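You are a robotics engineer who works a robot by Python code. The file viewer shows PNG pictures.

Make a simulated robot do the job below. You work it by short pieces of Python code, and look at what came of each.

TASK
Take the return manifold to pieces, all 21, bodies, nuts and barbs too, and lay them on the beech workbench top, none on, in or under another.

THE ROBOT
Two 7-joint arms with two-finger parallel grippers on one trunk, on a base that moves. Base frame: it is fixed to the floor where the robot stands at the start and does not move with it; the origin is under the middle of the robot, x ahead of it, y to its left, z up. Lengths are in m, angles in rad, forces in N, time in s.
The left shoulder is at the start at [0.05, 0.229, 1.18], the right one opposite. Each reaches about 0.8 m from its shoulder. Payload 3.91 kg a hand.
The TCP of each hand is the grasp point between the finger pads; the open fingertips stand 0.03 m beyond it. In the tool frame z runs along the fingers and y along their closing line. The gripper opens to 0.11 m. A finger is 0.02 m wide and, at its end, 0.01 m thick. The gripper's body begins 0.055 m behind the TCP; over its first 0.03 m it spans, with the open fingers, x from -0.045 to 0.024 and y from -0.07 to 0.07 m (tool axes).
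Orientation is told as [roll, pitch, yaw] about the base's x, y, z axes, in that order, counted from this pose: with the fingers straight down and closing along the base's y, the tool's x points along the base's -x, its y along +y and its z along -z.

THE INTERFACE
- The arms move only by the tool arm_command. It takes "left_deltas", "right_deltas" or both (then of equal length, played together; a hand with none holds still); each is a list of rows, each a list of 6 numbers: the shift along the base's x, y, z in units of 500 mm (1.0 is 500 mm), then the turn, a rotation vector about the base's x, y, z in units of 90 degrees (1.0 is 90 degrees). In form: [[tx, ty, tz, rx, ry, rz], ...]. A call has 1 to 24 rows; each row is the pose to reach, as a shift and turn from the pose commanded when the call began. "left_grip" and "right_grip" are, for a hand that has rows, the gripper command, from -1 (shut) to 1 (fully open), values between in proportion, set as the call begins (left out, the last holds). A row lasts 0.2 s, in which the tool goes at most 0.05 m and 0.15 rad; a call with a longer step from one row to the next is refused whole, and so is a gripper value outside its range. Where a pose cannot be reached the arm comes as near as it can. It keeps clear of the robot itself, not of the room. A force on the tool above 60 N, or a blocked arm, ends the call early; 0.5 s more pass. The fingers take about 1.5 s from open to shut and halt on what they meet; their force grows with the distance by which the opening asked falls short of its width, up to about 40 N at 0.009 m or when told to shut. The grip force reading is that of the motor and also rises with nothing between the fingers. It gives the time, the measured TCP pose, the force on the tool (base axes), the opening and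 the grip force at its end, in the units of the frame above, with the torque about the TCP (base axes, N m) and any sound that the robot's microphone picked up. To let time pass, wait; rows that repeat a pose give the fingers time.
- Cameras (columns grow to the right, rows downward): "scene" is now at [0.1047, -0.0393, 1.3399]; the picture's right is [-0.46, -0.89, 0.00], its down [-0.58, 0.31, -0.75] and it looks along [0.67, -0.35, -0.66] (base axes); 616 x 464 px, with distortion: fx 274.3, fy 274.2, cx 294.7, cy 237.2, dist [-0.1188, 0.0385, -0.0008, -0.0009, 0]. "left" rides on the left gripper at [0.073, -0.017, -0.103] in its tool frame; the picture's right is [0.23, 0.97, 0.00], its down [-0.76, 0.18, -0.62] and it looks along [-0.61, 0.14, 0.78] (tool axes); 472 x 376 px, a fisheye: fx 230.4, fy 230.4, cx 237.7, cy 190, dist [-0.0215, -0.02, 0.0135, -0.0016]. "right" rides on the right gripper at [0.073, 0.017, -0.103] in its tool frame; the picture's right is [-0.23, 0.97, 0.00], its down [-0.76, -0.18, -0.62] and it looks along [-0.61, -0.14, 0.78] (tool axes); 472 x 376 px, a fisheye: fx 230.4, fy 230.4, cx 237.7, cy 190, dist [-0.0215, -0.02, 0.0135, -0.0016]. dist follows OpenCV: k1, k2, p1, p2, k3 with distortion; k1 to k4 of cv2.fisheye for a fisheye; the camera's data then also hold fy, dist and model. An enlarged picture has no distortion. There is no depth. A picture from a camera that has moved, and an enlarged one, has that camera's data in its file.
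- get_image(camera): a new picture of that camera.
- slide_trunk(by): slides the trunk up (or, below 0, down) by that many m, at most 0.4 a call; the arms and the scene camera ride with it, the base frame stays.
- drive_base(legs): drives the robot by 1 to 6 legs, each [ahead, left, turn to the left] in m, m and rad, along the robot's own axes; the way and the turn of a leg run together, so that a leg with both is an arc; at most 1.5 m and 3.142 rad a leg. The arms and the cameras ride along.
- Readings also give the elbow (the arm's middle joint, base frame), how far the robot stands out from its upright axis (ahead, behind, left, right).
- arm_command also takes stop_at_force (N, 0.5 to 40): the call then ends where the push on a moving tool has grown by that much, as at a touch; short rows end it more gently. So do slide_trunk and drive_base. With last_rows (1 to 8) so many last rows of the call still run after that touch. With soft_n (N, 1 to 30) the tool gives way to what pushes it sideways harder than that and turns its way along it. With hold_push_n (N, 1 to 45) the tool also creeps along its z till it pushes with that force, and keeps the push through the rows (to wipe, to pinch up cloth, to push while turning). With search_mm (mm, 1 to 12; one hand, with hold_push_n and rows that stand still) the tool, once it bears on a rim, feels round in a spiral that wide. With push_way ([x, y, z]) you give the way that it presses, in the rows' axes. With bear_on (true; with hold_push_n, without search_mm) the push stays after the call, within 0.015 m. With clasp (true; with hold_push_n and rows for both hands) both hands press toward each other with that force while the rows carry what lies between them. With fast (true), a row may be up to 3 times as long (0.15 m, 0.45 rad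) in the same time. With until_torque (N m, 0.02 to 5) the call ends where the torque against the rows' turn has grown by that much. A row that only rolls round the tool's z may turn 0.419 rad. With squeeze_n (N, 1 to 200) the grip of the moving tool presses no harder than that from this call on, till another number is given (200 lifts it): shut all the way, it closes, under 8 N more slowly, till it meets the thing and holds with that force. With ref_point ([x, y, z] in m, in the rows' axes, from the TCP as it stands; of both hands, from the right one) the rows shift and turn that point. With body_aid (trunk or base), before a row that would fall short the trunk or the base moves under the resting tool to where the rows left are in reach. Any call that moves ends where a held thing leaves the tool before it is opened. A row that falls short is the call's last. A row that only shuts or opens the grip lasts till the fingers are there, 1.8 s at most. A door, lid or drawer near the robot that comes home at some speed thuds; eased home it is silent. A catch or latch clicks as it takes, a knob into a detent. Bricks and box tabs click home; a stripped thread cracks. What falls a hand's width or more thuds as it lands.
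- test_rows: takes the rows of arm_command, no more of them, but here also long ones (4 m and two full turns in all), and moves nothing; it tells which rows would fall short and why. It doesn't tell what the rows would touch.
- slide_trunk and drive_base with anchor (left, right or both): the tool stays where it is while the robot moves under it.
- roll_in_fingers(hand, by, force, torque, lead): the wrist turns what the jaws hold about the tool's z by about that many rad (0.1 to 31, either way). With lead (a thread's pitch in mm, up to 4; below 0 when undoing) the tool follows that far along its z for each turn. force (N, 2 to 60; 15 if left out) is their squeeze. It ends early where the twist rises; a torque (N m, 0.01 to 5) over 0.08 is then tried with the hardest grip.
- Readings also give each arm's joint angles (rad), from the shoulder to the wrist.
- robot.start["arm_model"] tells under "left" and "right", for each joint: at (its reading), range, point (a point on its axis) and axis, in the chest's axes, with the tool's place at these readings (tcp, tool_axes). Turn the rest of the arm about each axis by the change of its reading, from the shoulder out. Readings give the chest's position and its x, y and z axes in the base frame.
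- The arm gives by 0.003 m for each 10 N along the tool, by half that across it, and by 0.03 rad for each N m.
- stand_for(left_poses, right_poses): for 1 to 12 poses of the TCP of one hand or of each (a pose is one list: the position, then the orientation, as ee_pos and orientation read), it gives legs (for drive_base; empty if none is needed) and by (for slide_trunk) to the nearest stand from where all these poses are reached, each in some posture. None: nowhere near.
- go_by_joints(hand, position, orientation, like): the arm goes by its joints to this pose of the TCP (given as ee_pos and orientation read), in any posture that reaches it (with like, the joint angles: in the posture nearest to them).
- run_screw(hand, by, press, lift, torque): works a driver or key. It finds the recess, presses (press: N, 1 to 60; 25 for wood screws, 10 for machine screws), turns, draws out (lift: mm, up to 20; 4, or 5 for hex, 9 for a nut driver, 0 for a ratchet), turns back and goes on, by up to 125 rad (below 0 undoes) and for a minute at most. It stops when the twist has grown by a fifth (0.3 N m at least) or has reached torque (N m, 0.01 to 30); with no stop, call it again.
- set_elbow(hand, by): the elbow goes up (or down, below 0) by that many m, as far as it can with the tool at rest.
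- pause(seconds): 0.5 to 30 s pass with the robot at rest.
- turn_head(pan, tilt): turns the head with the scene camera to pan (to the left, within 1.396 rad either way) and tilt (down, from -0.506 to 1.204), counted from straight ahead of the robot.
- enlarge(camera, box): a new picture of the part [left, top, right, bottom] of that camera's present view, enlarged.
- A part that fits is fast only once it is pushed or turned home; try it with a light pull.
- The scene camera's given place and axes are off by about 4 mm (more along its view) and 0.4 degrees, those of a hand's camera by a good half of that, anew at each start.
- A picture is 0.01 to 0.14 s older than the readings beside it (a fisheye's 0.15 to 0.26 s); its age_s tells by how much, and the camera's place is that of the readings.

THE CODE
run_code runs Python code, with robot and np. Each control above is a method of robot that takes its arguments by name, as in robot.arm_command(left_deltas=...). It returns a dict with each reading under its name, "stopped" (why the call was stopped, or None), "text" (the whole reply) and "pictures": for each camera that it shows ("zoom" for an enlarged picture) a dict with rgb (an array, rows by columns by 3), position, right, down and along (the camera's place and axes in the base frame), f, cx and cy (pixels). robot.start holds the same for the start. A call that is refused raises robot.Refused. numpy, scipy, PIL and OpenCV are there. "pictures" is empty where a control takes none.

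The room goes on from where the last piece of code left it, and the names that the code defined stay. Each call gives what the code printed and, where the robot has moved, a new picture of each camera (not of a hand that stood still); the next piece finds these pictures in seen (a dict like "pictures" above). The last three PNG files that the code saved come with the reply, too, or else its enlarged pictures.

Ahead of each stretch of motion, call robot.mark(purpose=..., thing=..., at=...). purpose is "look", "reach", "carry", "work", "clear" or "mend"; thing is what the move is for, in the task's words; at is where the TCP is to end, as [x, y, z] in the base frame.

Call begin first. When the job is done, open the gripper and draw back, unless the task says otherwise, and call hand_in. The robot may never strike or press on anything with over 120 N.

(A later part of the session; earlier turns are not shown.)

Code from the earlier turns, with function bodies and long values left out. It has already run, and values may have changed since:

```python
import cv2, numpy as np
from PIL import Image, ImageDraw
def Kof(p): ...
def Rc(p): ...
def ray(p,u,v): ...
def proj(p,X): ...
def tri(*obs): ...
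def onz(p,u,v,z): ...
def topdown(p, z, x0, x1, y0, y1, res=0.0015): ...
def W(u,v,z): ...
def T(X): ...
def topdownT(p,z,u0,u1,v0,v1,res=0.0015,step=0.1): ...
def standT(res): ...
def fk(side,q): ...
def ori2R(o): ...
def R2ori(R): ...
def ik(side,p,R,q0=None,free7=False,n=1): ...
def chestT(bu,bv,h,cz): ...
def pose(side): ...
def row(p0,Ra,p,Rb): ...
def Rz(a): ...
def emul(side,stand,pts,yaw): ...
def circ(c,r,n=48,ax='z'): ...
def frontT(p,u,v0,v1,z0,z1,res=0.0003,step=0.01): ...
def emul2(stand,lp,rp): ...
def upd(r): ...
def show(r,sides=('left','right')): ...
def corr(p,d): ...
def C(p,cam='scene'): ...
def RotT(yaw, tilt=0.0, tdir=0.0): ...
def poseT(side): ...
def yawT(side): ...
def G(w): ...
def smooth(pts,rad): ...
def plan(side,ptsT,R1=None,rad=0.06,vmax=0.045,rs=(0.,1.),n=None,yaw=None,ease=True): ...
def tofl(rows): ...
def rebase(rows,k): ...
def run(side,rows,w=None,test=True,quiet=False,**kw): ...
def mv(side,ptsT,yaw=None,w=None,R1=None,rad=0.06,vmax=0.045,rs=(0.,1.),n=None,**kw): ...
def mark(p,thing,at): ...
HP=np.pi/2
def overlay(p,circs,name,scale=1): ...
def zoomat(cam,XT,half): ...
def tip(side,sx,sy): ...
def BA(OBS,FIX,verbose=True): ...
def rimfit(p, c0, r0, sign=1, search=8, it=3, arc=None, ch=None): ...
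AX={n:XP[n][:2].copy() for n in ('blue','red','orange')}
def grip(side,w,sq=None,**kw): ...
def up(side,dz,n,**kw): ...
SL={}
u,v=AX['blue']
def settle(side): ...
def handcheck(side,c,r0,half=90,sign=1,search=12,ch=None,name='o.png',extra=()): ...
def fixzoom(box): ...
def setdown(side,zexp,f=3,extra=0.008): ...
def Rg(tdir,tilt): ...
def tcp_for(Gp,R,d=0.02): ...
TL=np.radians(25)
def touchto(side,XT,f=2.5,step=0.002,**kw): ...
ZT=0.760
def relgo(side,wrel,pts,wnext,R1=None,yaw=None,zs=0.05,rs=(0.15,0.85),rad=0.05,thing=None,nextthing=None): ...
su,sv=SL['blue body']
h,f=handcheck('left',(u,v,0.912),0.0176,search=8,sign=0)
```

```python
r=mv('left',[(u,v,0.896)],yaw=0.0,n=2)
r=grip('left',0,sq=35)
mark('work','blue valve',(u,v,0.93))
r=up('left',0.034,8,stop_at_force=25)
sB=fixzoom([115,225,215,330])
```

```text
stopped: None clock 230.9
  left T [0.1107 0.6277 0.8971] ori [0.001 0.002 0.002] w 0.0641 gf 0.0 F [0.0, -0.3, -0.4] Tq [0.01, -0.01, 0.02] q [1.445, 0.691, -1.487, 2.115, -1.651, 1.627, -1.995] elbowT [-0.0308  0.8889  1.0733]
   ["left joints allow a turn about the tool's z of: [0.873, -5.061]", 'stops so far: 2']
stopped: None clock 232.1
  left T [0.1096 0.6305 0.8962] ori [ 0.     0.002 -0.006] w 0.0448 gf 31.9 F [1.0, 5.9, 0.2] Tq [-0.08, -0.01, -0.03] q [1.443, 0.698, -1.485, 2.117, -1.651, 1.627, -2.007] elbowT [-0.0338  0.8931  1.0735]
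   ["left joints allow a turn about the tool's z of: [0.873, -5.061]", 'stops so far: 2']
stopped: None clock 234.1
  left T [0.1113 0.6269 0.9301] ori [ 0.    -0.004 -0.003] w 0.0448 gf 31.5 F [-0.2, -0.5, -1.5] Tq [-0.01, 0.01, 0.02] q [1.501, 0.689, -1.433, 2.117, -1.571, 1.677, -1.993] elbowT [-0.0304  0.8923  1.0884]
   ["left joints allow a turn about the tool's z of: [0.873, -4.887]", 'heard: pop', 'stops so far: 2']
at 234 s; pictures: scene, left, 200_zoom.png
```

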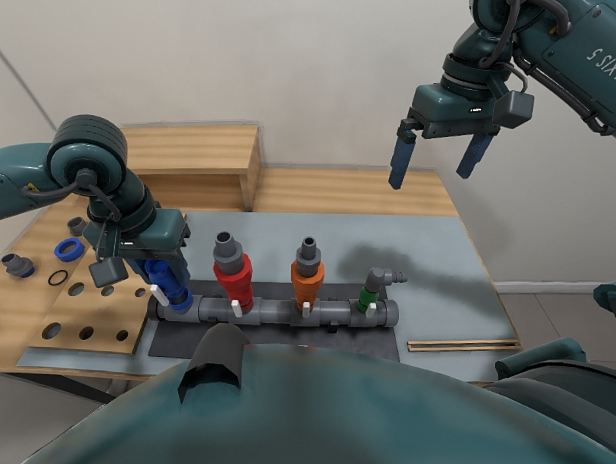

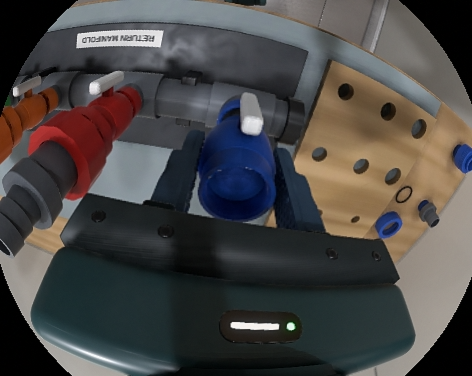

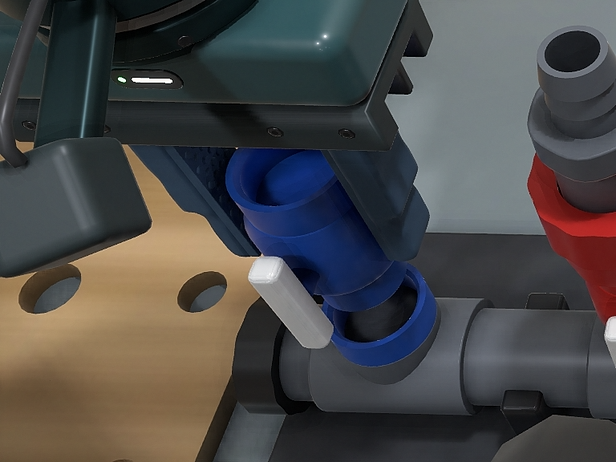

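```python
SL['blue valve']=(0.130,1.06); su,sv=SL['blue valve']
mark('carry','blue valve',(su,sv,0.822))
r=mv('left',[(u,v+0.04,0.955),(su,sv-0.08,0.935),(su,sv,0.92),(su,sv,0.834)],yaw=1.65,rad=0.05,rs=(0.12,0.8))
r=setdown('left',0.822)
settle('left')
hz=zoomat('left',(su,sv,0.80),90)
```

```text
stopped: None clock 238.3
  left T [0.129  1.062  0.8335] ori [0.    0.003 1.646] w 0.0448 gf 31.8 F [0.0, 0.0, -1.5] Tq [0.02, -0.01, 0.03] q [1.332, 1.105, -1.45, 1.056, -1.616, 1.436, -1.819] elbowT [-0.1496  0.9491  1.0658]
   ["left joints allow a turn about the tool's z of: [1.047, -4.712]", 'stops so far: 2']
stopped: stopped in row 4 (left hand): the force on the tool changed by as much as was asked; the commanded pose now lies on the row's line, as far along as the tool got clock 239.7
  left T [0.1298 1.0597 0.821 ] ori [0.    0.003 1.646] w 0.0448 gf 31.2 F [0.6, 0.1, 0.0] Tq [0.0, -0.04, 0.03] q [1.306, 1.093, -1.452, 1.042, -1.614, 1.408, -1.822] elbowT [-0.1442  0.9481  1.0617]
   ["left joints allow a turn about the tool's z of: [1.047, -4.712]", 'stops so far: 2', "stopped in row 4 (left hand): the force on the tool changed by as much as was asked; the commanded pose now lies on the row's line, as far along as the tool got"]
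at 240 s; pictures: scene, left, 207_zoom.png
```

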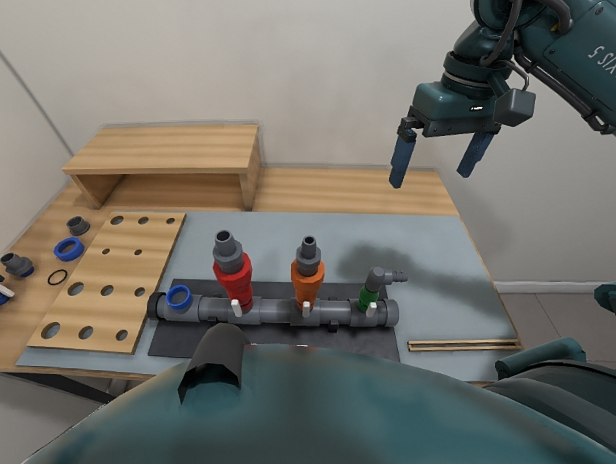

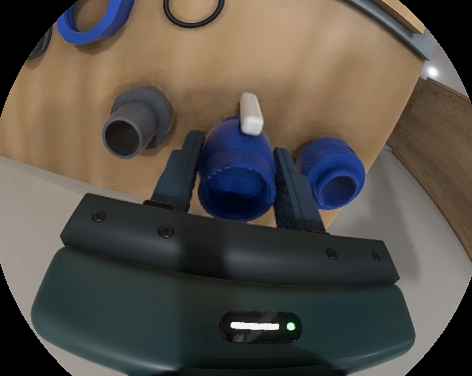

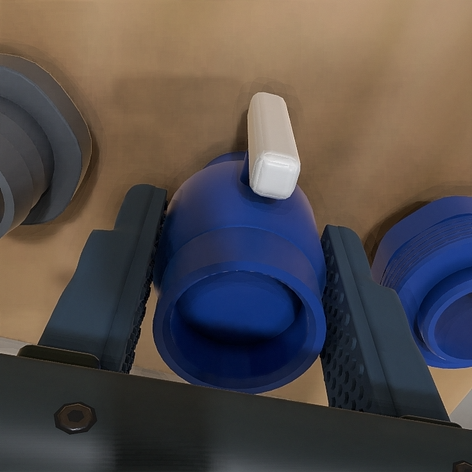

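```python
e1=fixzoom([135,275,205,335]); e2=fixzoom([345,260,415,335])
Image.fromarray(cv2.resize((255*(e1['rgb']/255.)**0.6).astype(np.uint8),None,fx=1.5,fy=1.5,interpolation=cv2.INTER_CUBIC)).save('o.png')
Image.fromarray(e2['rgb']).save('o2.png')
Image.fromarray(cv2.resize((255*(h['rgb'][:220,250:]/255.)**0.6).astype(np.uint8),None,fx=3,fy=3,interpolation=cv2.INTER_CUBIC)).save('o3.png')
```

```text
at 240 s; pictures: o.png, o2.png, o3.png
```

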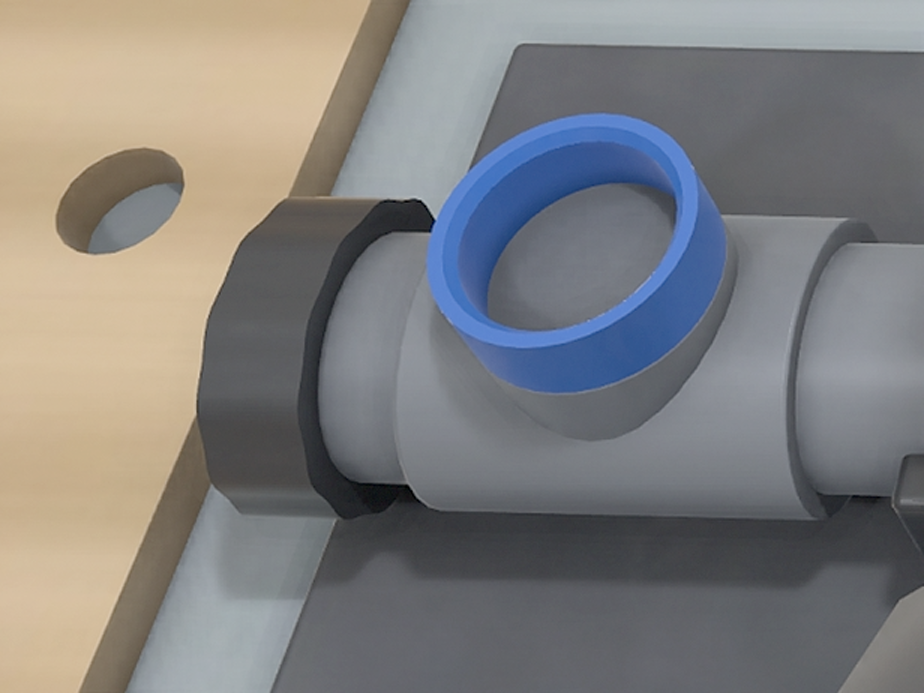

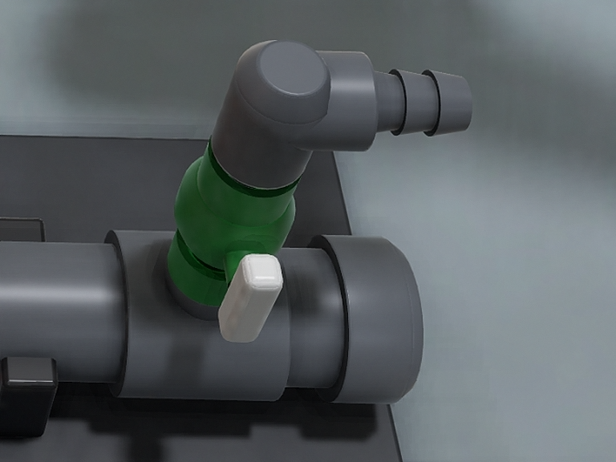

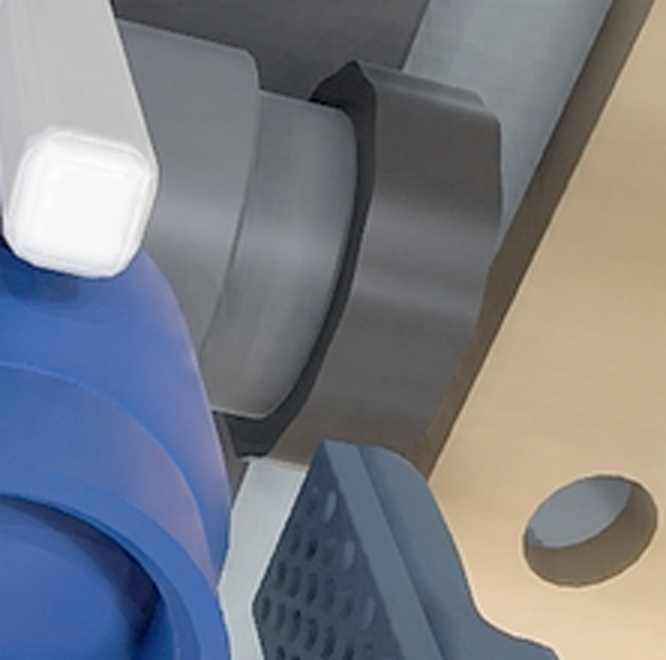

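```python
RO=[195,215,345,330]
sB=fixzoom(RO); pc=C(sB)
AX['red']=np.array([0.1118,0.5187]); AX['orange']=np.array([0.112,0.4148]); AX['green']=np.array([0.1122,0.3153])
print(rimfit(pc,(0.111,0.5187,1.0048),0.0078,search=4),rimfit(pc,(0.1114,0.4148,0.9998),0.0055,search=4))
cs=[]
for n,dz,rr in (('red',-0.006,(0.0185,0.0165,0.026)),('orange',-0.011,(0.016,0.0138,0.023))):
    a,b=AX[n]-[0.0005,0]
    cs+=[((a,b,0.984+dz),rr[0]),((a,b,0.972+dz),rr[0]),((a,b,0.953+dz),rr[2]),((a,b,0.929+dz),rr[2])]
overlay(pc,cs,'o.png',2)
```

```text
(array([0.1109, 0.5189, 1.0048]), np.float64(0.00797), 0.057) (array([0.1113, 0.4147, 0.9998]), np.float64(0.00551), 0.022)
at 240 s; pictures: o.png
```

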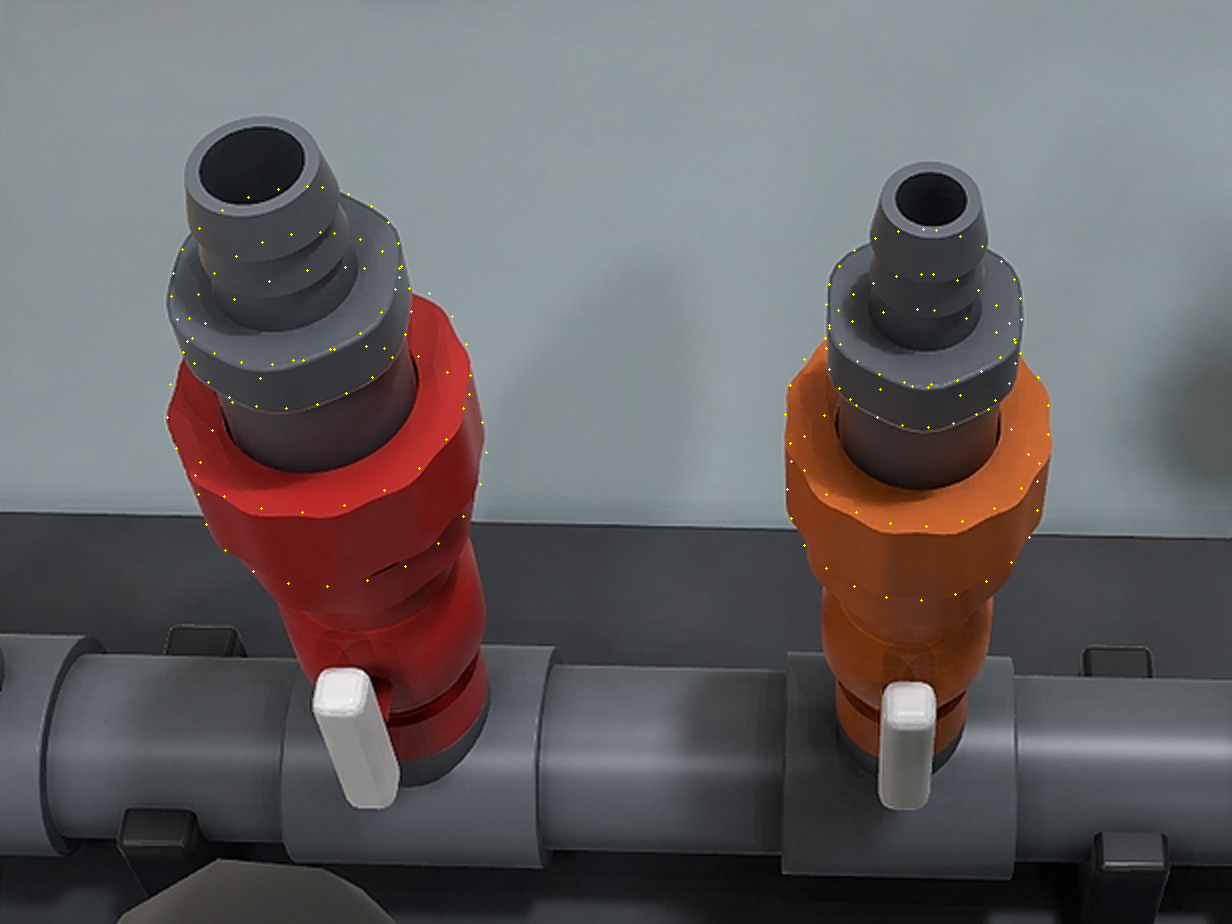

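```python
def run2(lr,rr,wl=None,wr=None,**kw):
    n=max(len(lr),len(rr)); lr=lr+[lr[-1]]*(n-len(lr)); rr=rr+[rr[-1]]*(n-len(rr))
    idx=np.linspace(0,n-1,min(n,24)).round().astype(int)
    t=robot.test_rows(left_deltas=tofl([lr[i] for i in idx]),right_deltas=tofl([rr[i] for i in idx]))['text']
    if 'every row' not in t: raise RuntimeError(t)
    first=True
    while lr:
        k=len(lr) if len(lr)<=24 else min(24,(len(lr)+1)//2)
        a=dict(left_deltas=tofl(lr[:k]),right_deltas=tofl(rr[:k]))
        if first and wl is not None: a['left_grip']=G(wl)
        if first and wr is not None: a['right_grip']=G(wr)
        r=upd(robot.arm_command(**a,**kw)); first=False
        if r['stopped']: break
        lr=rebase(lr,k); rr=rebase(rr,k)
    show(r); return r
u,v=AX['red']; Rt=Rg(1.05,TL); g=tcp_for((u,v,0.978),Rt)
rr=plan('right',[(0.16,0.42,1.085),(g[0],g[1],1.075),g],R1=Rt,rs=(0,0.8),rad=0.05)
print(len(rr),robot.test_rows(right_deltas=tofl(rr[:24]))['text'])
mark('clear','blue valve',(su,sv,0.95))
r=grip('left',0.057)
lr=plan('left',[(su,sv,0.95)],yaw=yawT('left'),vmax=0.03)
mark('reach','red branch barb',g)
r=run2(lr,rr,wr=0.056)
settle('right')
h,f=handcheck('right',(u,v,1.0048),0.008,search=16,half=100,extra=[((u,v,0.978),0.0185)])
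for sx in (1,-1):
    for sy in (-1,1): print(sx,sy,proj(h,tip('right',sx,sy))*1.5,proj(C(h,'right'),tip('right',sx,sy))*1.5)
```

```text
22 every row is in reach
stopped: None clock 240.8
  left T [0.1295 1.06   0.821 ] ori [0.    0.003 1.646] w 0.0569 gf 0.0 F [0.0, -0.3, 0.3] Tq [0.01, -0.02, -0.02] q [1.306, 1.094, -1.452, 1.042, -1.614, 1.408, -1.822] elbowT [-0.1442  0.9481  1.0617]
   ["left joints allow a turn about the tool's z of: [1.047, -4.712]", 'stops so far: 2']
stopped: None clock 245.5
  left T [0.1295 1.0594 0.9496] ori [0.    0.003 1.646] w 0.0569 gf 0.1 F [-0.5, -0.8, 0.3] Tq [-0.01, 0.02, -0.02] q [1.534, 1.119, -1.365, 1.086, -1.665, 1.716, -1.808] elbowT [-0.146   0.9504  1.1007]
  right T [0.1068 0.5095 0.9966] ori [-0.001  0.438 -2.095] w 0.0557 gf 0.1 F [0.6, -0.5, -0.9] Tq [0.01, 0.04, 0.0] q [1.826, 0.445, -1.536, 2.269, -1.689, 1.323, 1.101] elbowT [0.2018 0.1707 1.1745]
   ["left joints allow a turn about the tool's z of: [1.222, -4.712]", "right joints allow a turn about the tool's z of: [1.92, -4.014]", 'stops so far: 2']
rim (array([0.1131, 0.5188, 1.0048]), np.float64(0.00787), 0.048) tcp [0.1066 0.5095 0.997 ]
1 -1 [[232.4974 300.2602]] [[237.1092 323.0974]]
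1 1 [[490.0948 245.3905]] [[493.8039 269.7607]]
-1 -1 [[261.9198 374.3647]] [[266.0381 395.2442]]
-1 1 [[500.3634 327.7215]] [[503.7346 349.8616]]
at 246 s; pictures: scene, right, left, o.png
```

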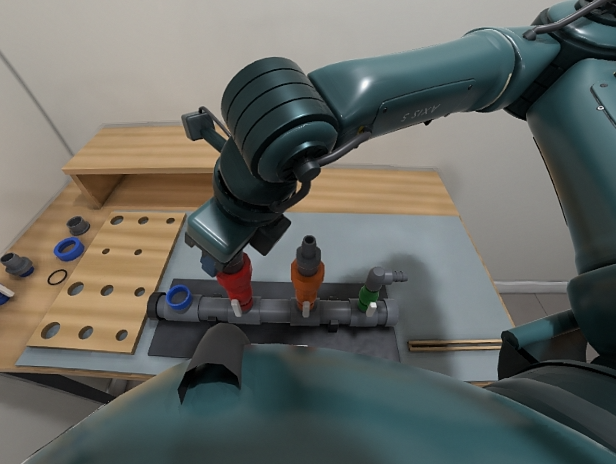

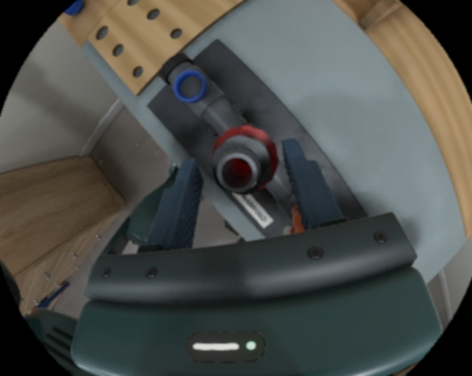

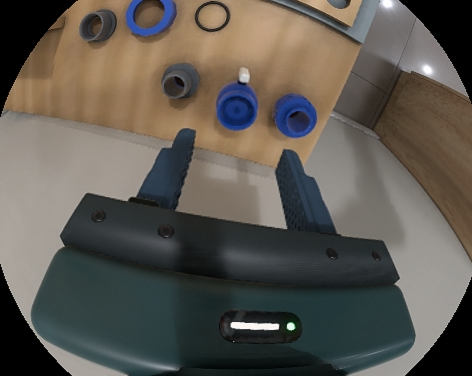

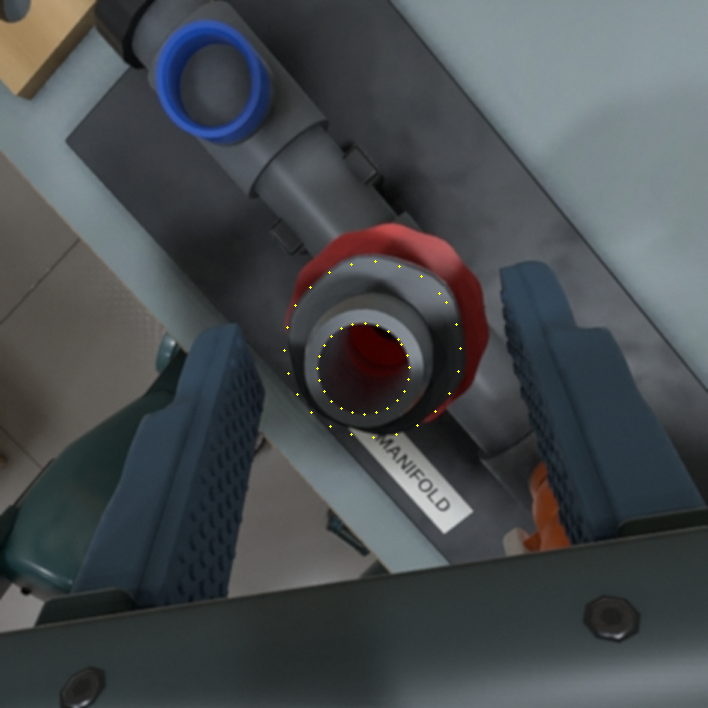

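```python
SL.update({'red barb':(0.522,0.432),'red tail':(0.525,0.358),'red body':(0.525,0.282),'orange barb':(0.525,0.208),'orange tail':(0.525,0.136),'orange body':(0.525,0.064),
 'red nut':(0.447,0.40),'red ring':(0.447,0.333),'red valve':(0.452,0.268),'orange nut':(0.447,0.20),'orange ring':(0.447,0.136),'orange valve':(0.452,0.075)})
r=grip('right',0,sq=35)
mark('work','red branch barb',g+[0,0,0.032])
r=up('right',0.032,8,stop_at_force=25)
assert not r['stopped']
su,sv=SL['red barb']; Rp=Rg(0.25,TL); gp=tcp_for((su,sv,ZT+0.030),Rp)
rows=plan('right',[(0.16,0.505,1.045),(gp[0]-0.07,gp[1]+0.01,0.93),(gp[0],gp[1],0.88),gp+[0,0,0.012]],R1=Rp,rs=(0.05,0.8),rad=0.05)
print(robot.test_rows(right_deltas=tofl(rows))['text'])
```

```text
stopped: None clock 247.0
  right T [0.1067 0.5095 0.9971] ori [-0.001  0.438 -2.093] w 0.0381 gf 31.1 F [-0.7, -0.6, -0.4] Tq [0.01, -0.04, 0.01] q [1.827, 0.445, -1.534, 2.269, -1.688, 1.323, 1.1] elbowT [0.2018 0.1707 1.1745]
   ["right joints allow a turn about the tool's z of: [1.92, -4.014]", 'stops so far: 2']
stopped: None clock 249.0
  right T [0.1074 0.5109 1.0283] ori [-0.001  0.438 -2.093] w 0.0381 gf 31.1 F [0.0, 0.2, -0.5] Tq [-0.01, 0.01, 0.01] q [1.89, 0.452, -1.482, 2.236, -1.583, 1.347, 1.063] elbowT [0.1946 0.1681 1.1915]
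   ["right joints allow a turn about the tool's z of: [1.92, -4.014]", 'heard: pop', 'stops so far: 2']
every row is in reach
at 249 s; pictures: scene, right
```

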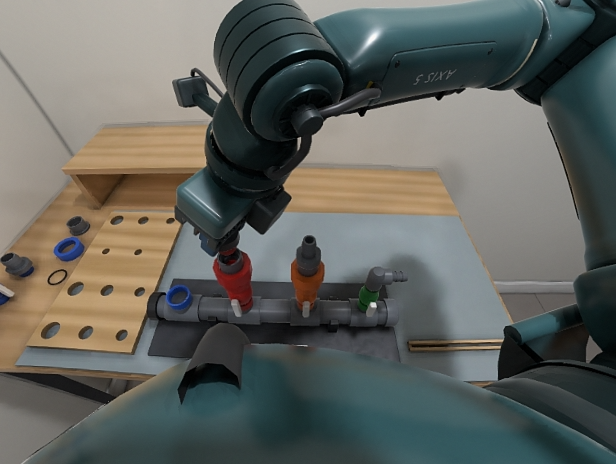

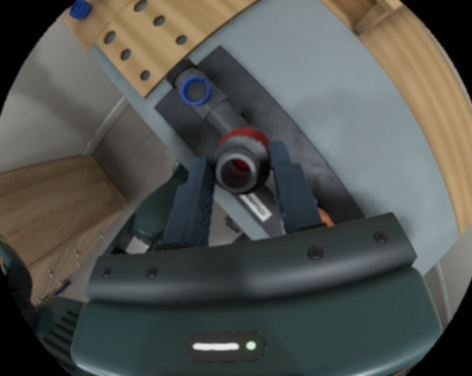

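```python
mark('carry','red branch barb',gp)
r=run('right',rows)
r=setdown('right',gp[2])
BK=[240,150,470,240]
sB=fixzoom(BK)
```

```text
stopped: None clock 252.1
  right T [0.5157 0.4278 0.8186] ori [0.003 0.434 3.394] w 0.0381 gf 30.7 F [0.1, -0.7, 0.0] Tq [-0.02, 0.02, -0.02] q [1.415, 0.276, -1.681, 0.733, -1.801, 0.984, 0.581] elbowT [0.2051 0.2271 1.0538]
   ["right joints allow a turn about the tool's z of: [2.443, -3.491]", 'stops so far: 2']
stopped: stopped in row 4 (right hand): the force on the tool changed by as much as was asked; the commanded pose now lies on the row's line, as far along as the tool got clock 253.4
  right T [0.5133 0.4303 0.8094] ori [0.001 0.434 3.392] w 0.0381 gf 31.2 F [0.6, 0.3, 1.0] Tq [-0.03, -0.03, -0.01] q [1.4, 0.26, -1.681, 0.709, -1.803, 0.969, 0.578] elbowT [0.2049 0.2301 1.0493]
   ["right joints allow a turn about the tool's z of: [2.443, -3.491]", 'stops so far: 2', "stopped in row 4 (right hand): the force on the tool changed by as much as was asked; the commanded pose now lies on the row's line, as far along as the tool got"]
at 253 s; pictures: scene, right, 227_zoom.png
```

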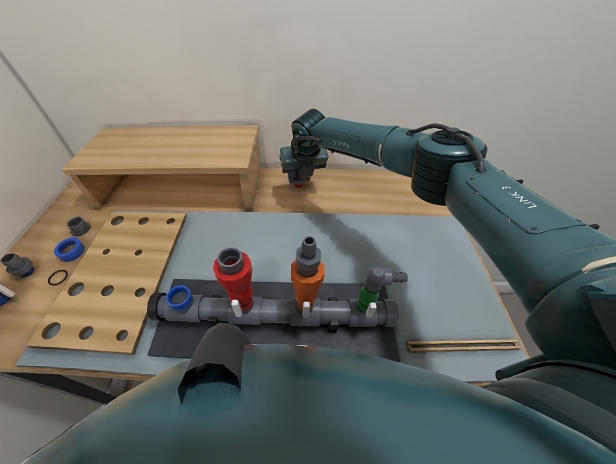

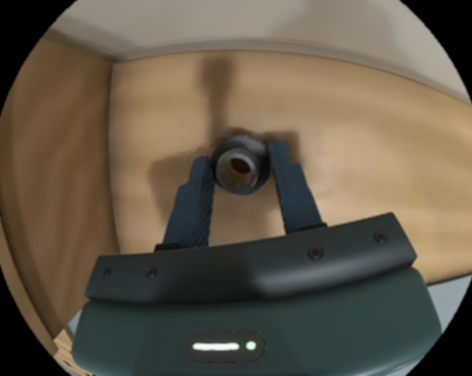

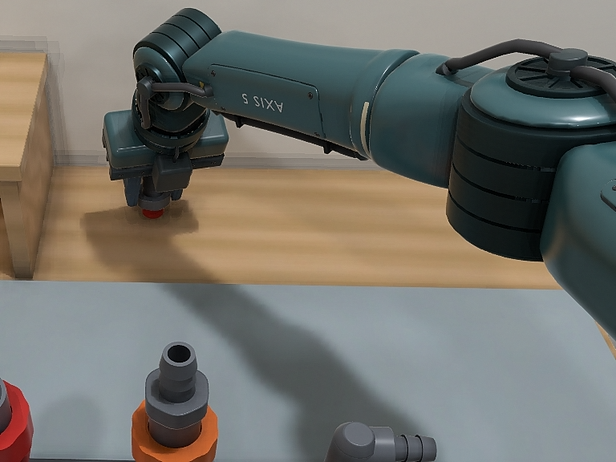

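```python
u,v=AX['orange']; Rt=Rg(2.09,TL); g=tcp_for((u,v,0.973),Rt)
p,_=poseT('right')
r=relgo('right',0.052,[(p[0]-0.01,p[1],0.92),(0.24,g[1],1.07),(g[0],g[1],1.07),g],0.052,R1=Rt,thing='red branch barb',nextthing='orange branch barb',rs=(0.15,0.85))
settle('right')
h,f=handcheck('right',(u,v,0.9998),0.0055,search=12,half=100,extra=[((u,v,0.973),0.016)])
```

```text
stopped: None clock 258.9
  right T [0.1167 0.4055 0.9884] ori [-0.001  0.44  -1.054] w 0.0521 gf 0.0 F [-0.6, 0.0, 1.0] Tq [0.04, -0.02, 0.01] q [1.6, 0.908, -1.381, 2.278, -1.23, 1.323, -0.445] elbowT [0.1607 0.035  1.1144]
   ["right joints allow a turn about the tool's z of: [4.014, -2.618]", 'stops so far: 2']
rim (array([0.1126, 0.414 , 0.9998]), np.float64(0.00548), 0.038) tcp [0.1165 0.4054 0.9885]
at 259 s; pictures: scene, right, o.png
```

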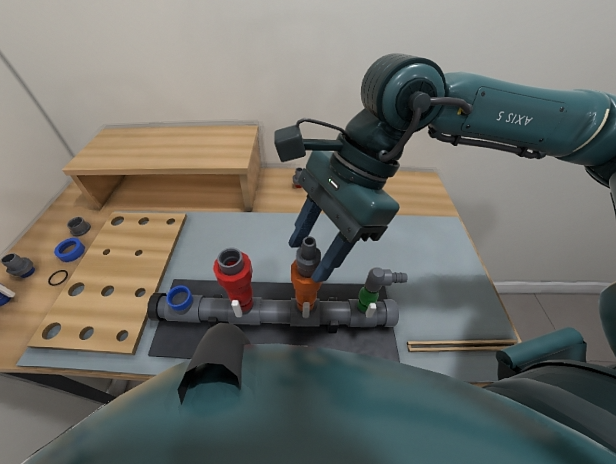

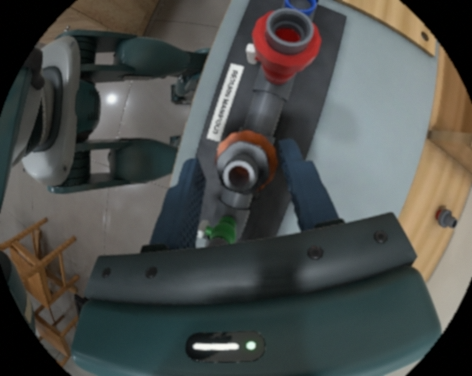

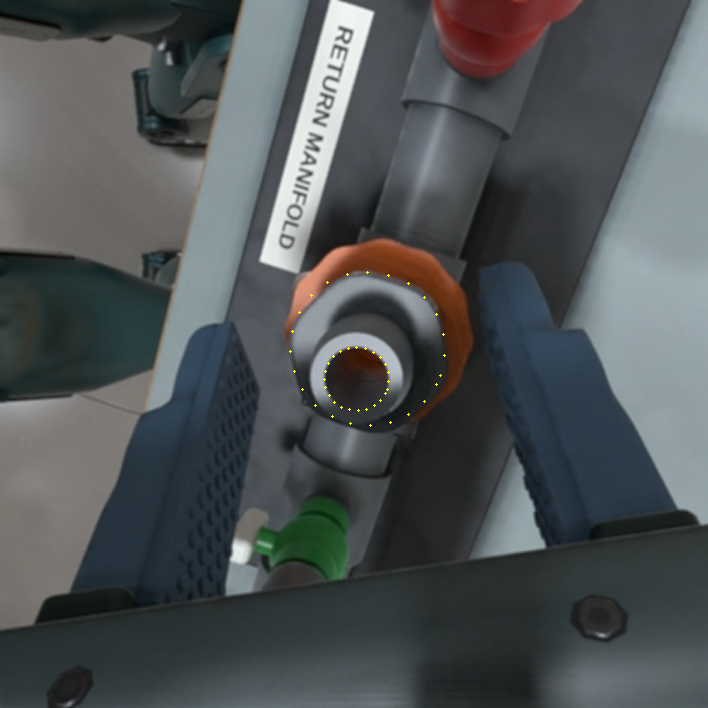

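```python
def pull(side,thing,dz=0.032,sq=35,f=25):
    r=grip(side,0,sq=sq); p,_=poseT(side)
    mark('work',thing,p+[0,0,dz])
    r=up(side,dz,8,stop_at_force=f); return r,p
r,p=pull('right','orange branch barb')
assert not r['stopped'] and 'pop' in r['text']
def carryR(thing,slot,ztcp,R1,tilted,zhi=None,rs=(0.05,0.8),f=3):
    su,sv=slot; p,_=poseT('right')
    gp=tcp_for((su,sv,0),R1) if tilted else np.array([su,sv,0.]); gp[2]=ztcp
    zhi=p[2]+0.012 if zhi is None else zhi
    mark('carry',thing,gp)
    d=gp[:2]-p[:2]; d/=np.linalg.norm(d)
    r=mv('right',[(p[0]+0.07,p[1]+0.02*d[1],zhi),(gp[0]-0.07*d[0],gp[1]-0.07*d[1],ztcp+0.115),(gp[0],gp[1],ztcp+0.075),gp+[0,0,0.012]],R1=R1,rs=rs,rad=0.05)
    if r['stopped']: return r
    return setdown('right',ztcp,f=f)
r=carryR('orange branch barb',SL['orange barb'],ZT+0.001+p[2]-0.943,Rg(0.0,TL),True)
```

```text
stopped: None clock 260.4
  right T [0.1168 0.4055 0.9887] ori [ 0.001  0.442 -1.055] w 0.0329 gf 31.3 F [1.6, -0.7, 0.5] Tq [-0.01, -0.07, 0.0] q [1.6, 0.909, -1.379, 2.279, -1.23, 1.321, -0.442] elbowT [0.1613 0.038  1.1137]
   ["right joints allow a turn about the tool's z of: [4.014, -2.618]", 'stops so far: 2']
stopped: None clock 262.4
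  right T [0.116  0.407  1.0238] ori [ 0.001  0.44  -1.052] w 0.0329 gf 31.1 F [0.6, 0.0, 0.5] Tq [0.0, 0.01, 0.06] q [1.66, 0.892, -1.321, 2.244, -1.141, 1.381, -0.428] elbowT [0.1648 0.044  1.1269]
   ["right joints allow a turn about the tool's z of: [4.189, -2.618]", 'heard: pop', 'stops so far: 2']
stopped: None clock 267.1
  right T [0.5197 0.2085 0.8173] ori [-0.004  0.431  3.141] w 0.0329 gf 31.6 F [0.0, 0.0, -0.6] Tq [0.02, 0.0, 0.02] q [1.361, 0.771, -1.574, 1.028, -1.873, 1.0, 0.628] elbowT [0.1766 0.0765 1.0508]
   ["right joints allow a turn about the tool's z of: [2.443, -3.665]", 'stops so far: 2']
stopped: stopped in row 4 (right hand): the force on the tool changed by as much as was asked; the commanded pose now lies on the row's line, as far along as the tool got clock 268.5
  right T [0.5175 0.2085 0.8053] ori [-0.004  0.431  3.139] w 0.0329 gf 31.1 F [-0.2, 0.4, 0.2] Tq [-0.03, 0.0, 0.01] q [1.361, 0.764, -1.62, 1.012, -1.852, 0.962, 0.634] elbowT [0.1805 0.0784 1.0505]
   ["right joints allow a turn about the tool's z of: [2.443, -3.665]", 'stops so far: 2', "stopped in row 4 (right hand): the force on the tool changed by as much as was asked; the commanded pose now lies on the row's line, as far along as the tool got"]
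at 268 s; pictures: scene, right
```

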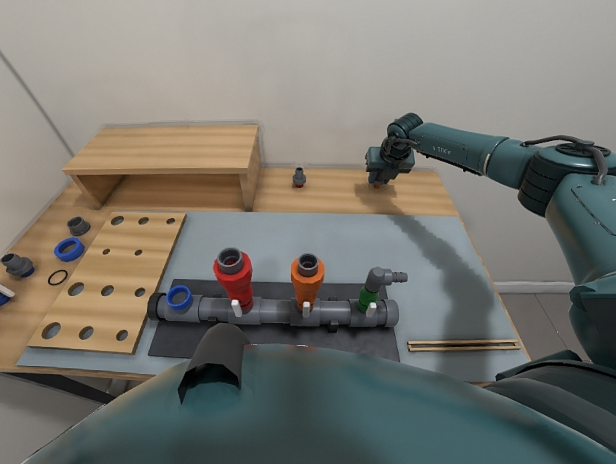

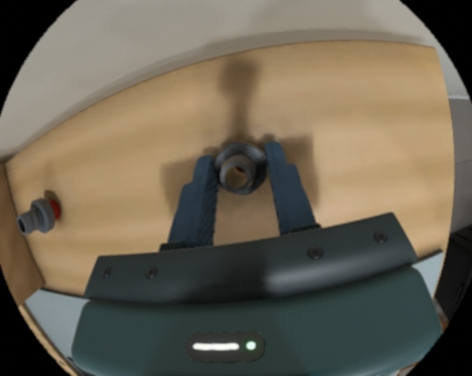

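```python
u,v=AX['red']; p,_=poseT('right')
r=relgo('right',0.047,[(p[0]-0.01,p[1],0.92),(0.24,v-0.04,1.05),(u,v,1.05),(u,v,0.956)],0.069,yaw=np.pi+0.3,thing='orange branch barb',nextthing='red union nut',rs=(0.15,0.85))
settle('right')
h,f=handcheck('right',(u,v,0.964),0.014,search=8,half=100,extra=[((u,v,0.947),0.026)])
```

```text
stopped: None clock 273.4
  right T [0.111  0.5182 0.956 ] ori [0.001 0.004 3.445] w 0.069 gf 0.1 F [-0.4, -0.3, -0.5] Tq [-0.04, 0.03, 0.02] q [1.679, 0.25, -1.531, 1.941, -1.452, 1.595, 1.663] elbowT [0.2086 0.234  1.137 ]
   ["right joints allow a turn about the tool's z of: [1.396, -4.538]", 'stops so far: 2']
rim (array([0.1131, 0.5179, 0.964 ]), np.float64(0.01485), 0.377) tcp [0.111  0.5182 0.9561]
at 274 s; pictures: scene, right, o.png
```

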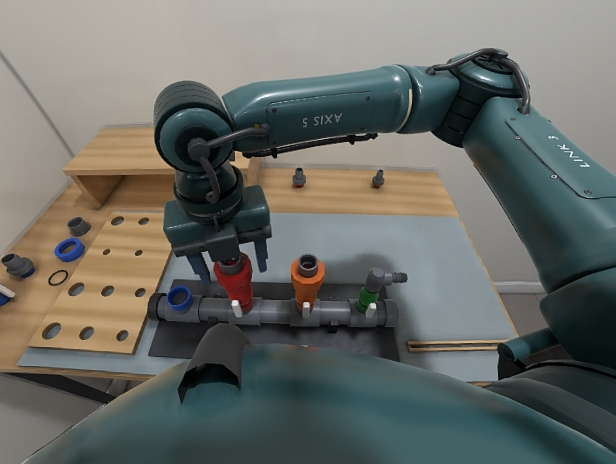

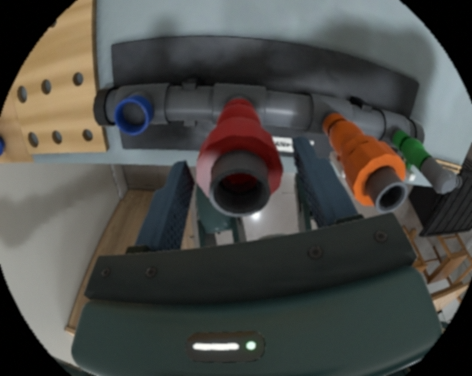

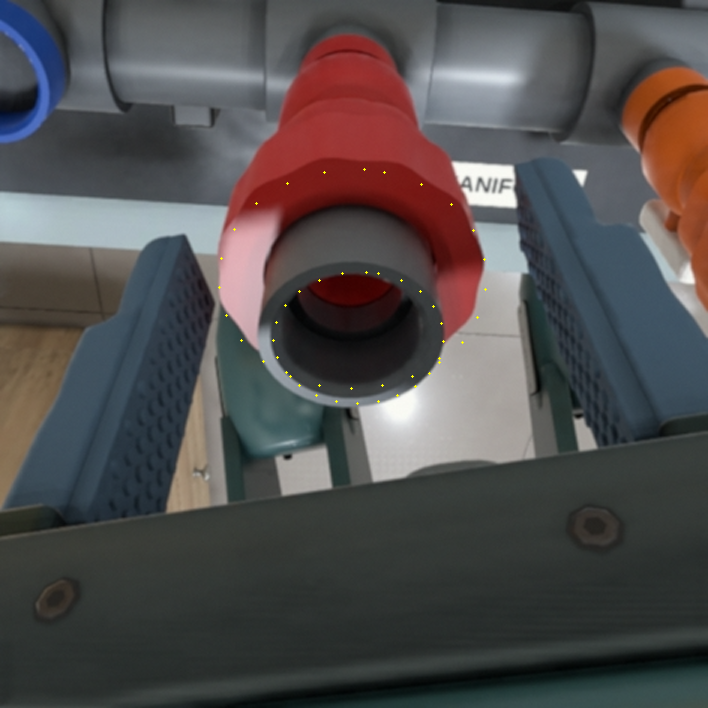

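```python
mark('work','red union nut',(u,v,0.97))
r=upd(robot.roll_in_fingers(hand='right',by=-28.0,force=20,lead=-2.5)); show(r,('right',))
sB=fixzoom(RO)
```

```text
stopped: it has come off its thread and is still held clock 344.8
  right T [0.113  0.5197 0.9691] ori [ 0.001 -0.005  1.34 ] w 0.0511 gf 18.9 F [0.3, -0.2, 0.7] Tq [0.0, 0.0, -0.01] q [1.606, 0.241, -1.421, 1.929, -1.485, 1.703, -2.513] elbowT [0.2091 0.2398 1.1176]
   ['stops so far: 2', 'fingers rolled: -19.897', 'strokes: 7', 'stopped: it has come off its thread and is still held']
at 345 s; pictures: scene, right, 252_zoom.png
```

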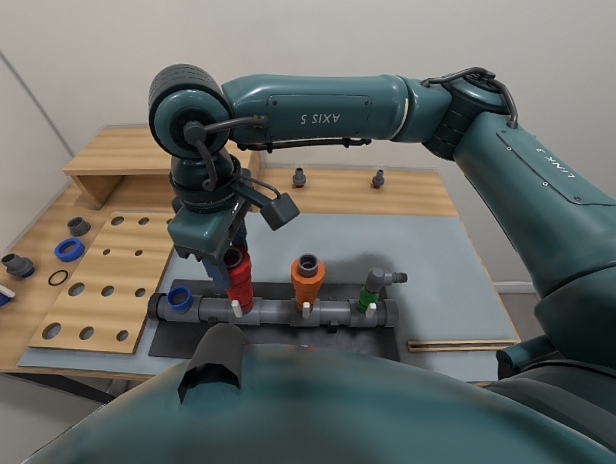

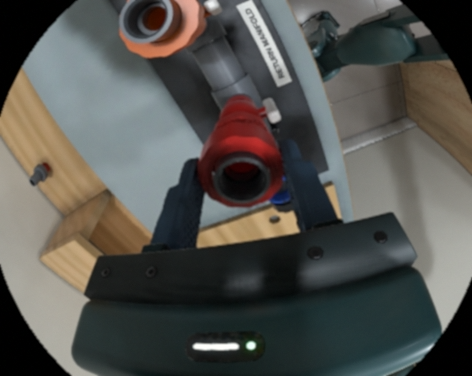

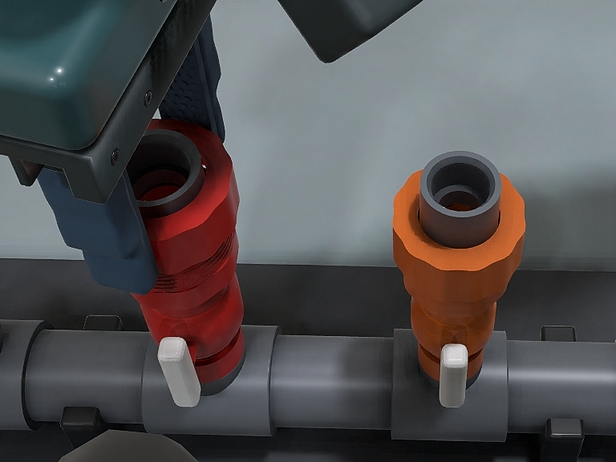

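```python
su,sv=SL['red nut']
mark('carry','red union nut',(su,sv,0.793))
r=mv('right',[(u+0.0005,v,1.012)],yaw=yawT('right'),vmax=0.012)
r=carryR('red union nut',SL['red nut'],0.7925,RotT(-0.3),False,rs=(0.0,0.7))
sB=fixzoom(RO)
```

```text
stopped: None clock 346.2
  right T [0.112  0.5174 1.0132] ori [-0.001  0.003  1.343] w 0.0508 gf 31.2 F [-0.3, 0.0, -0.4] Tq [-0.02, 0.0, 0.01] q [1.712, 0.232, -1.381, 1.89, -1.367, 1.74, -2.524] elbowT [0.2044 0.2378 1.1488]
   ["right joints allow a turn about the tool's z of: [6.283, -0.524]", 'stops so far: 2']
stopped: None clock 350.3
  right T [0.4446 0.4019 0.8031] ori [ 0.003 -0.005 -0.3  ] w 0.0508 gf 31.4 F [0.0, -0.8, -0.3] Tq [0.01, -0.02, 0.0] q [1.384, 0.265, -1.574, 0.679, -1.646, 1.396, -2.149] elbowT [0.2051 0.2276 1.047 ]
   ["right joints allow a turn about the tool's z of: [5.061, -0.698]", 'stops so far: 2']
stopped: stopped in row 4 (right hand): the force on the tool changed by as much as was asked; the commanded pose now lies on the row's line, as far along as the tool got clock 351.6
  right T [0.4474 0.4019 0.7938] ori [ 0.003 -0.005 -0.3  ] w 0.0508 gf 31.5 F [0.4, -0.1, 1.3] Tq [0.06, 0.01, -0.01] q [1.368, 0.246, -1.576, 0.641, -1.648, 1.379, -2.168] elbowT [0.2045 0.2356 1.0412]
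   ["right joints allow a turn about the tool's z of: [5.061, -0.698]", 'stops so far: 2', "stopped in row 4 (right hand): the force on the tool changed by as much as was asked; the commanded pose now lies on the row's line, as far along as the tool got"]
at 352 s; pictures: scene, right, 259_zoom.png
```

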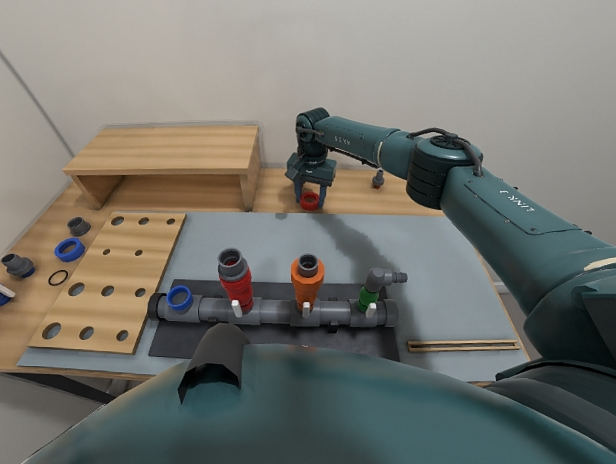

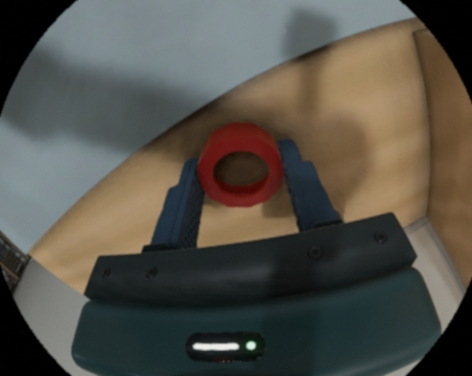

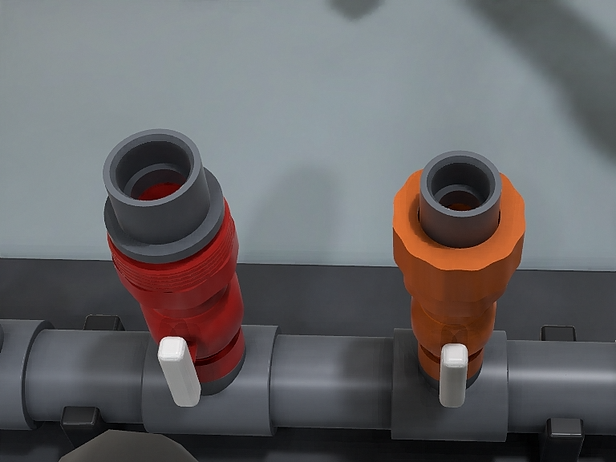

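```python
u,v=AX['orange']; p,_=poseT('right')
r=relgo('right',0.063,[(p[0],p[1],0.90),(0.24,v,1.04),(u,v,1.04),(u,v,0.951)],0.063,yaw=-1.9,thing='red union nut',nextthing='orange union nut',rs=(0.15,0.85))
settle('right')
h,f=handcheck('right',(u,v,0.959),0.0113,search=6,half=100,extra=[((u,v,0.942),0.023)])
```

```text
stopped: None clock 357.1
  right T [0.1114 0.4141 0.9506] ori [-0.006 -0.001 -1.904] w 0.063 gf 0.1 F [1.4, -0.3, -0.9] Tq [-0.04, -0.03, 0.01] q [1.677, 0.599, -1.532, 2.253, -1.435, 1.59, 0.691] elbowT [0.2    0.1253 1.1302]
   ["right joints allow a turn about the tool's z of: [2.269, -3.665]", 'stops so far: 2']
rim (array([0.1121, 0.4143, 0.959 ]), np.float64(0.01257), 0.202) tcp [0.1114 0.414  0.9507]
at 358 s; pictures: scene, right, o.png
```

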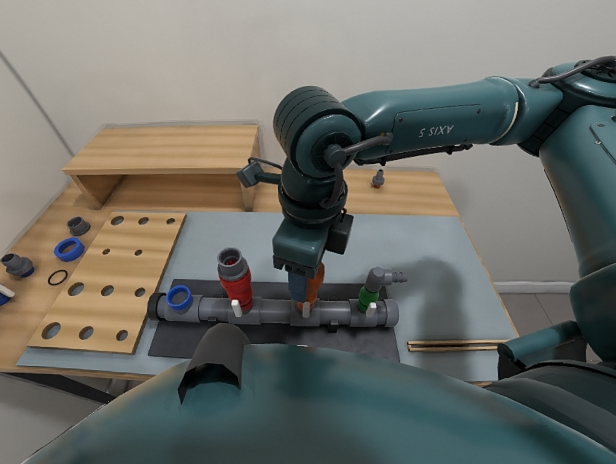

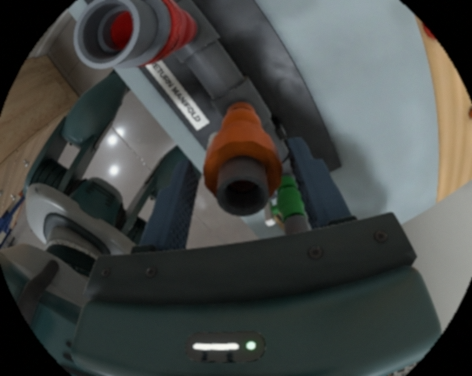

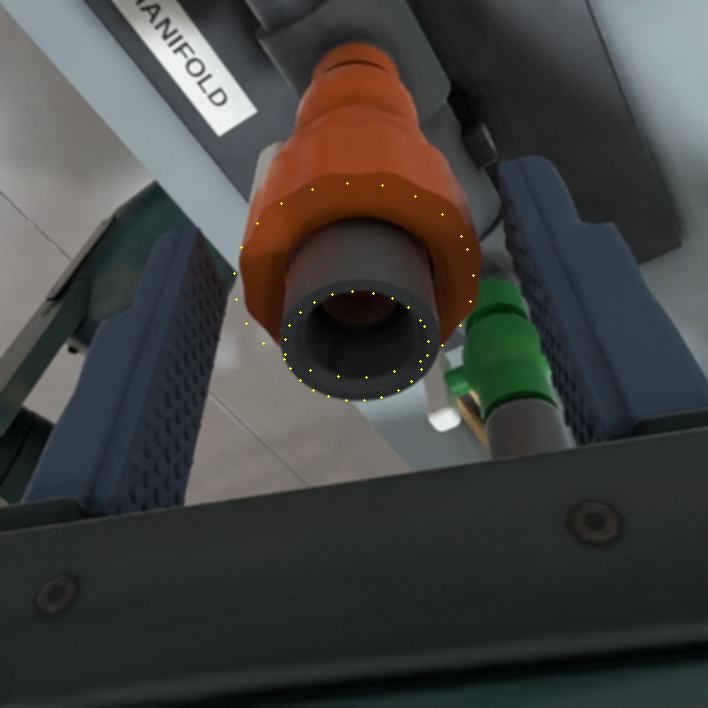

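```python
mark('work','orange union nut',(u,v,0.964))
r=upd(robot.roll_in_fingers(hand='right',by=-28.0,force=20,lead=-2.5)); show(r,('right',))
sB=fixzoom(RO)
```

```text
stopped: None clock 426.6
  right T [0.1121 0.4152 0.9554] ori [-0.004  0.009  1.434] w 0.07 gf 0.0 F [0.4, 1.1, 0.6] Tq [-0.01, -0.01, -0.02] q [1.396, 0.543, -1.243, 2.244, -1.538, 1.859, -2.621] elbowT [0.2002 0.1428 1.0623]
   ['stops so far: 2', 'fingers rolled: -15.9', 'strokes: 7']
at 427 s; pictures: scene, right, 270_zoom.png
```

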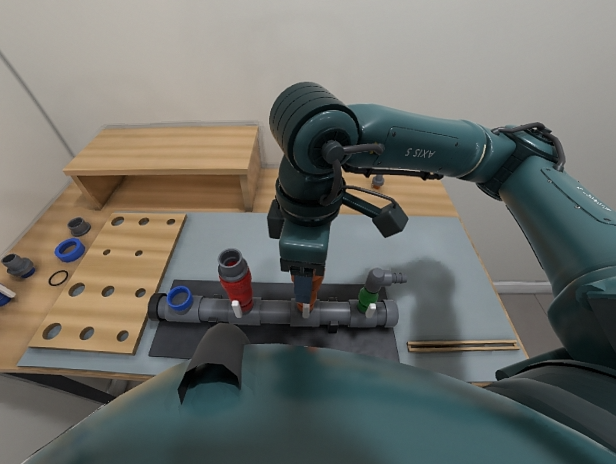

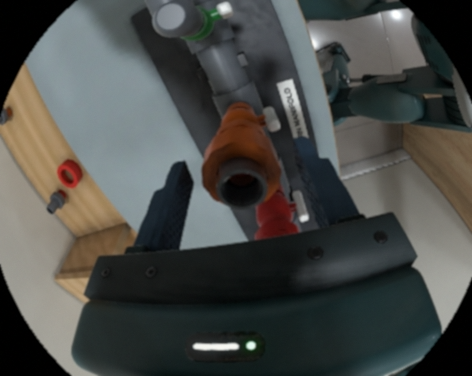

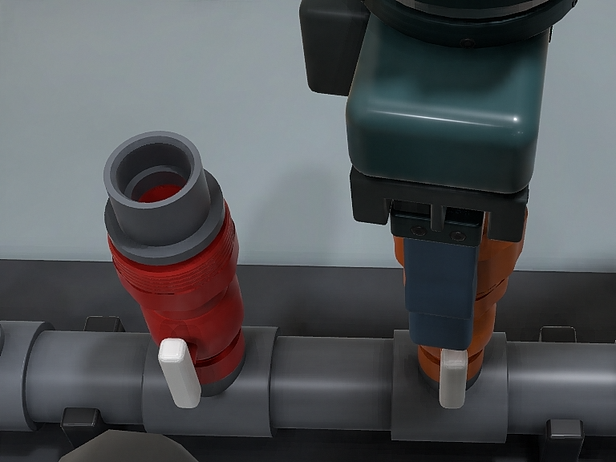

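```python
r=upd(robot.roll_in_fingers(hand='right',by=-12.0,force=20,lead=-2.5)); show(r,('right',))
sB=fixzoom(RO)
```

```text
stopped: it has come off its thread and is still held clock 443.9
  right T [0.1135 0.415  0.9612] ori [-0.006  0.011  1.431] w 0.0463 gf 18.9 F [-0.3, 0.0, 0.1] Tq [0.02, -0.04, -0.02] q [1.492, 0.562, -1.326, 2.243, -1.496, 1.784, -2.623] elbowT [0.2018 0.1363 1.0924]
   ['stops so far: 2', 'fingers rolled: -3.142', 'strokes: 2', 'stopped: it has come off its thread and is still held']
at 444 s; pictures: scene, right, 273_zoom.png
```

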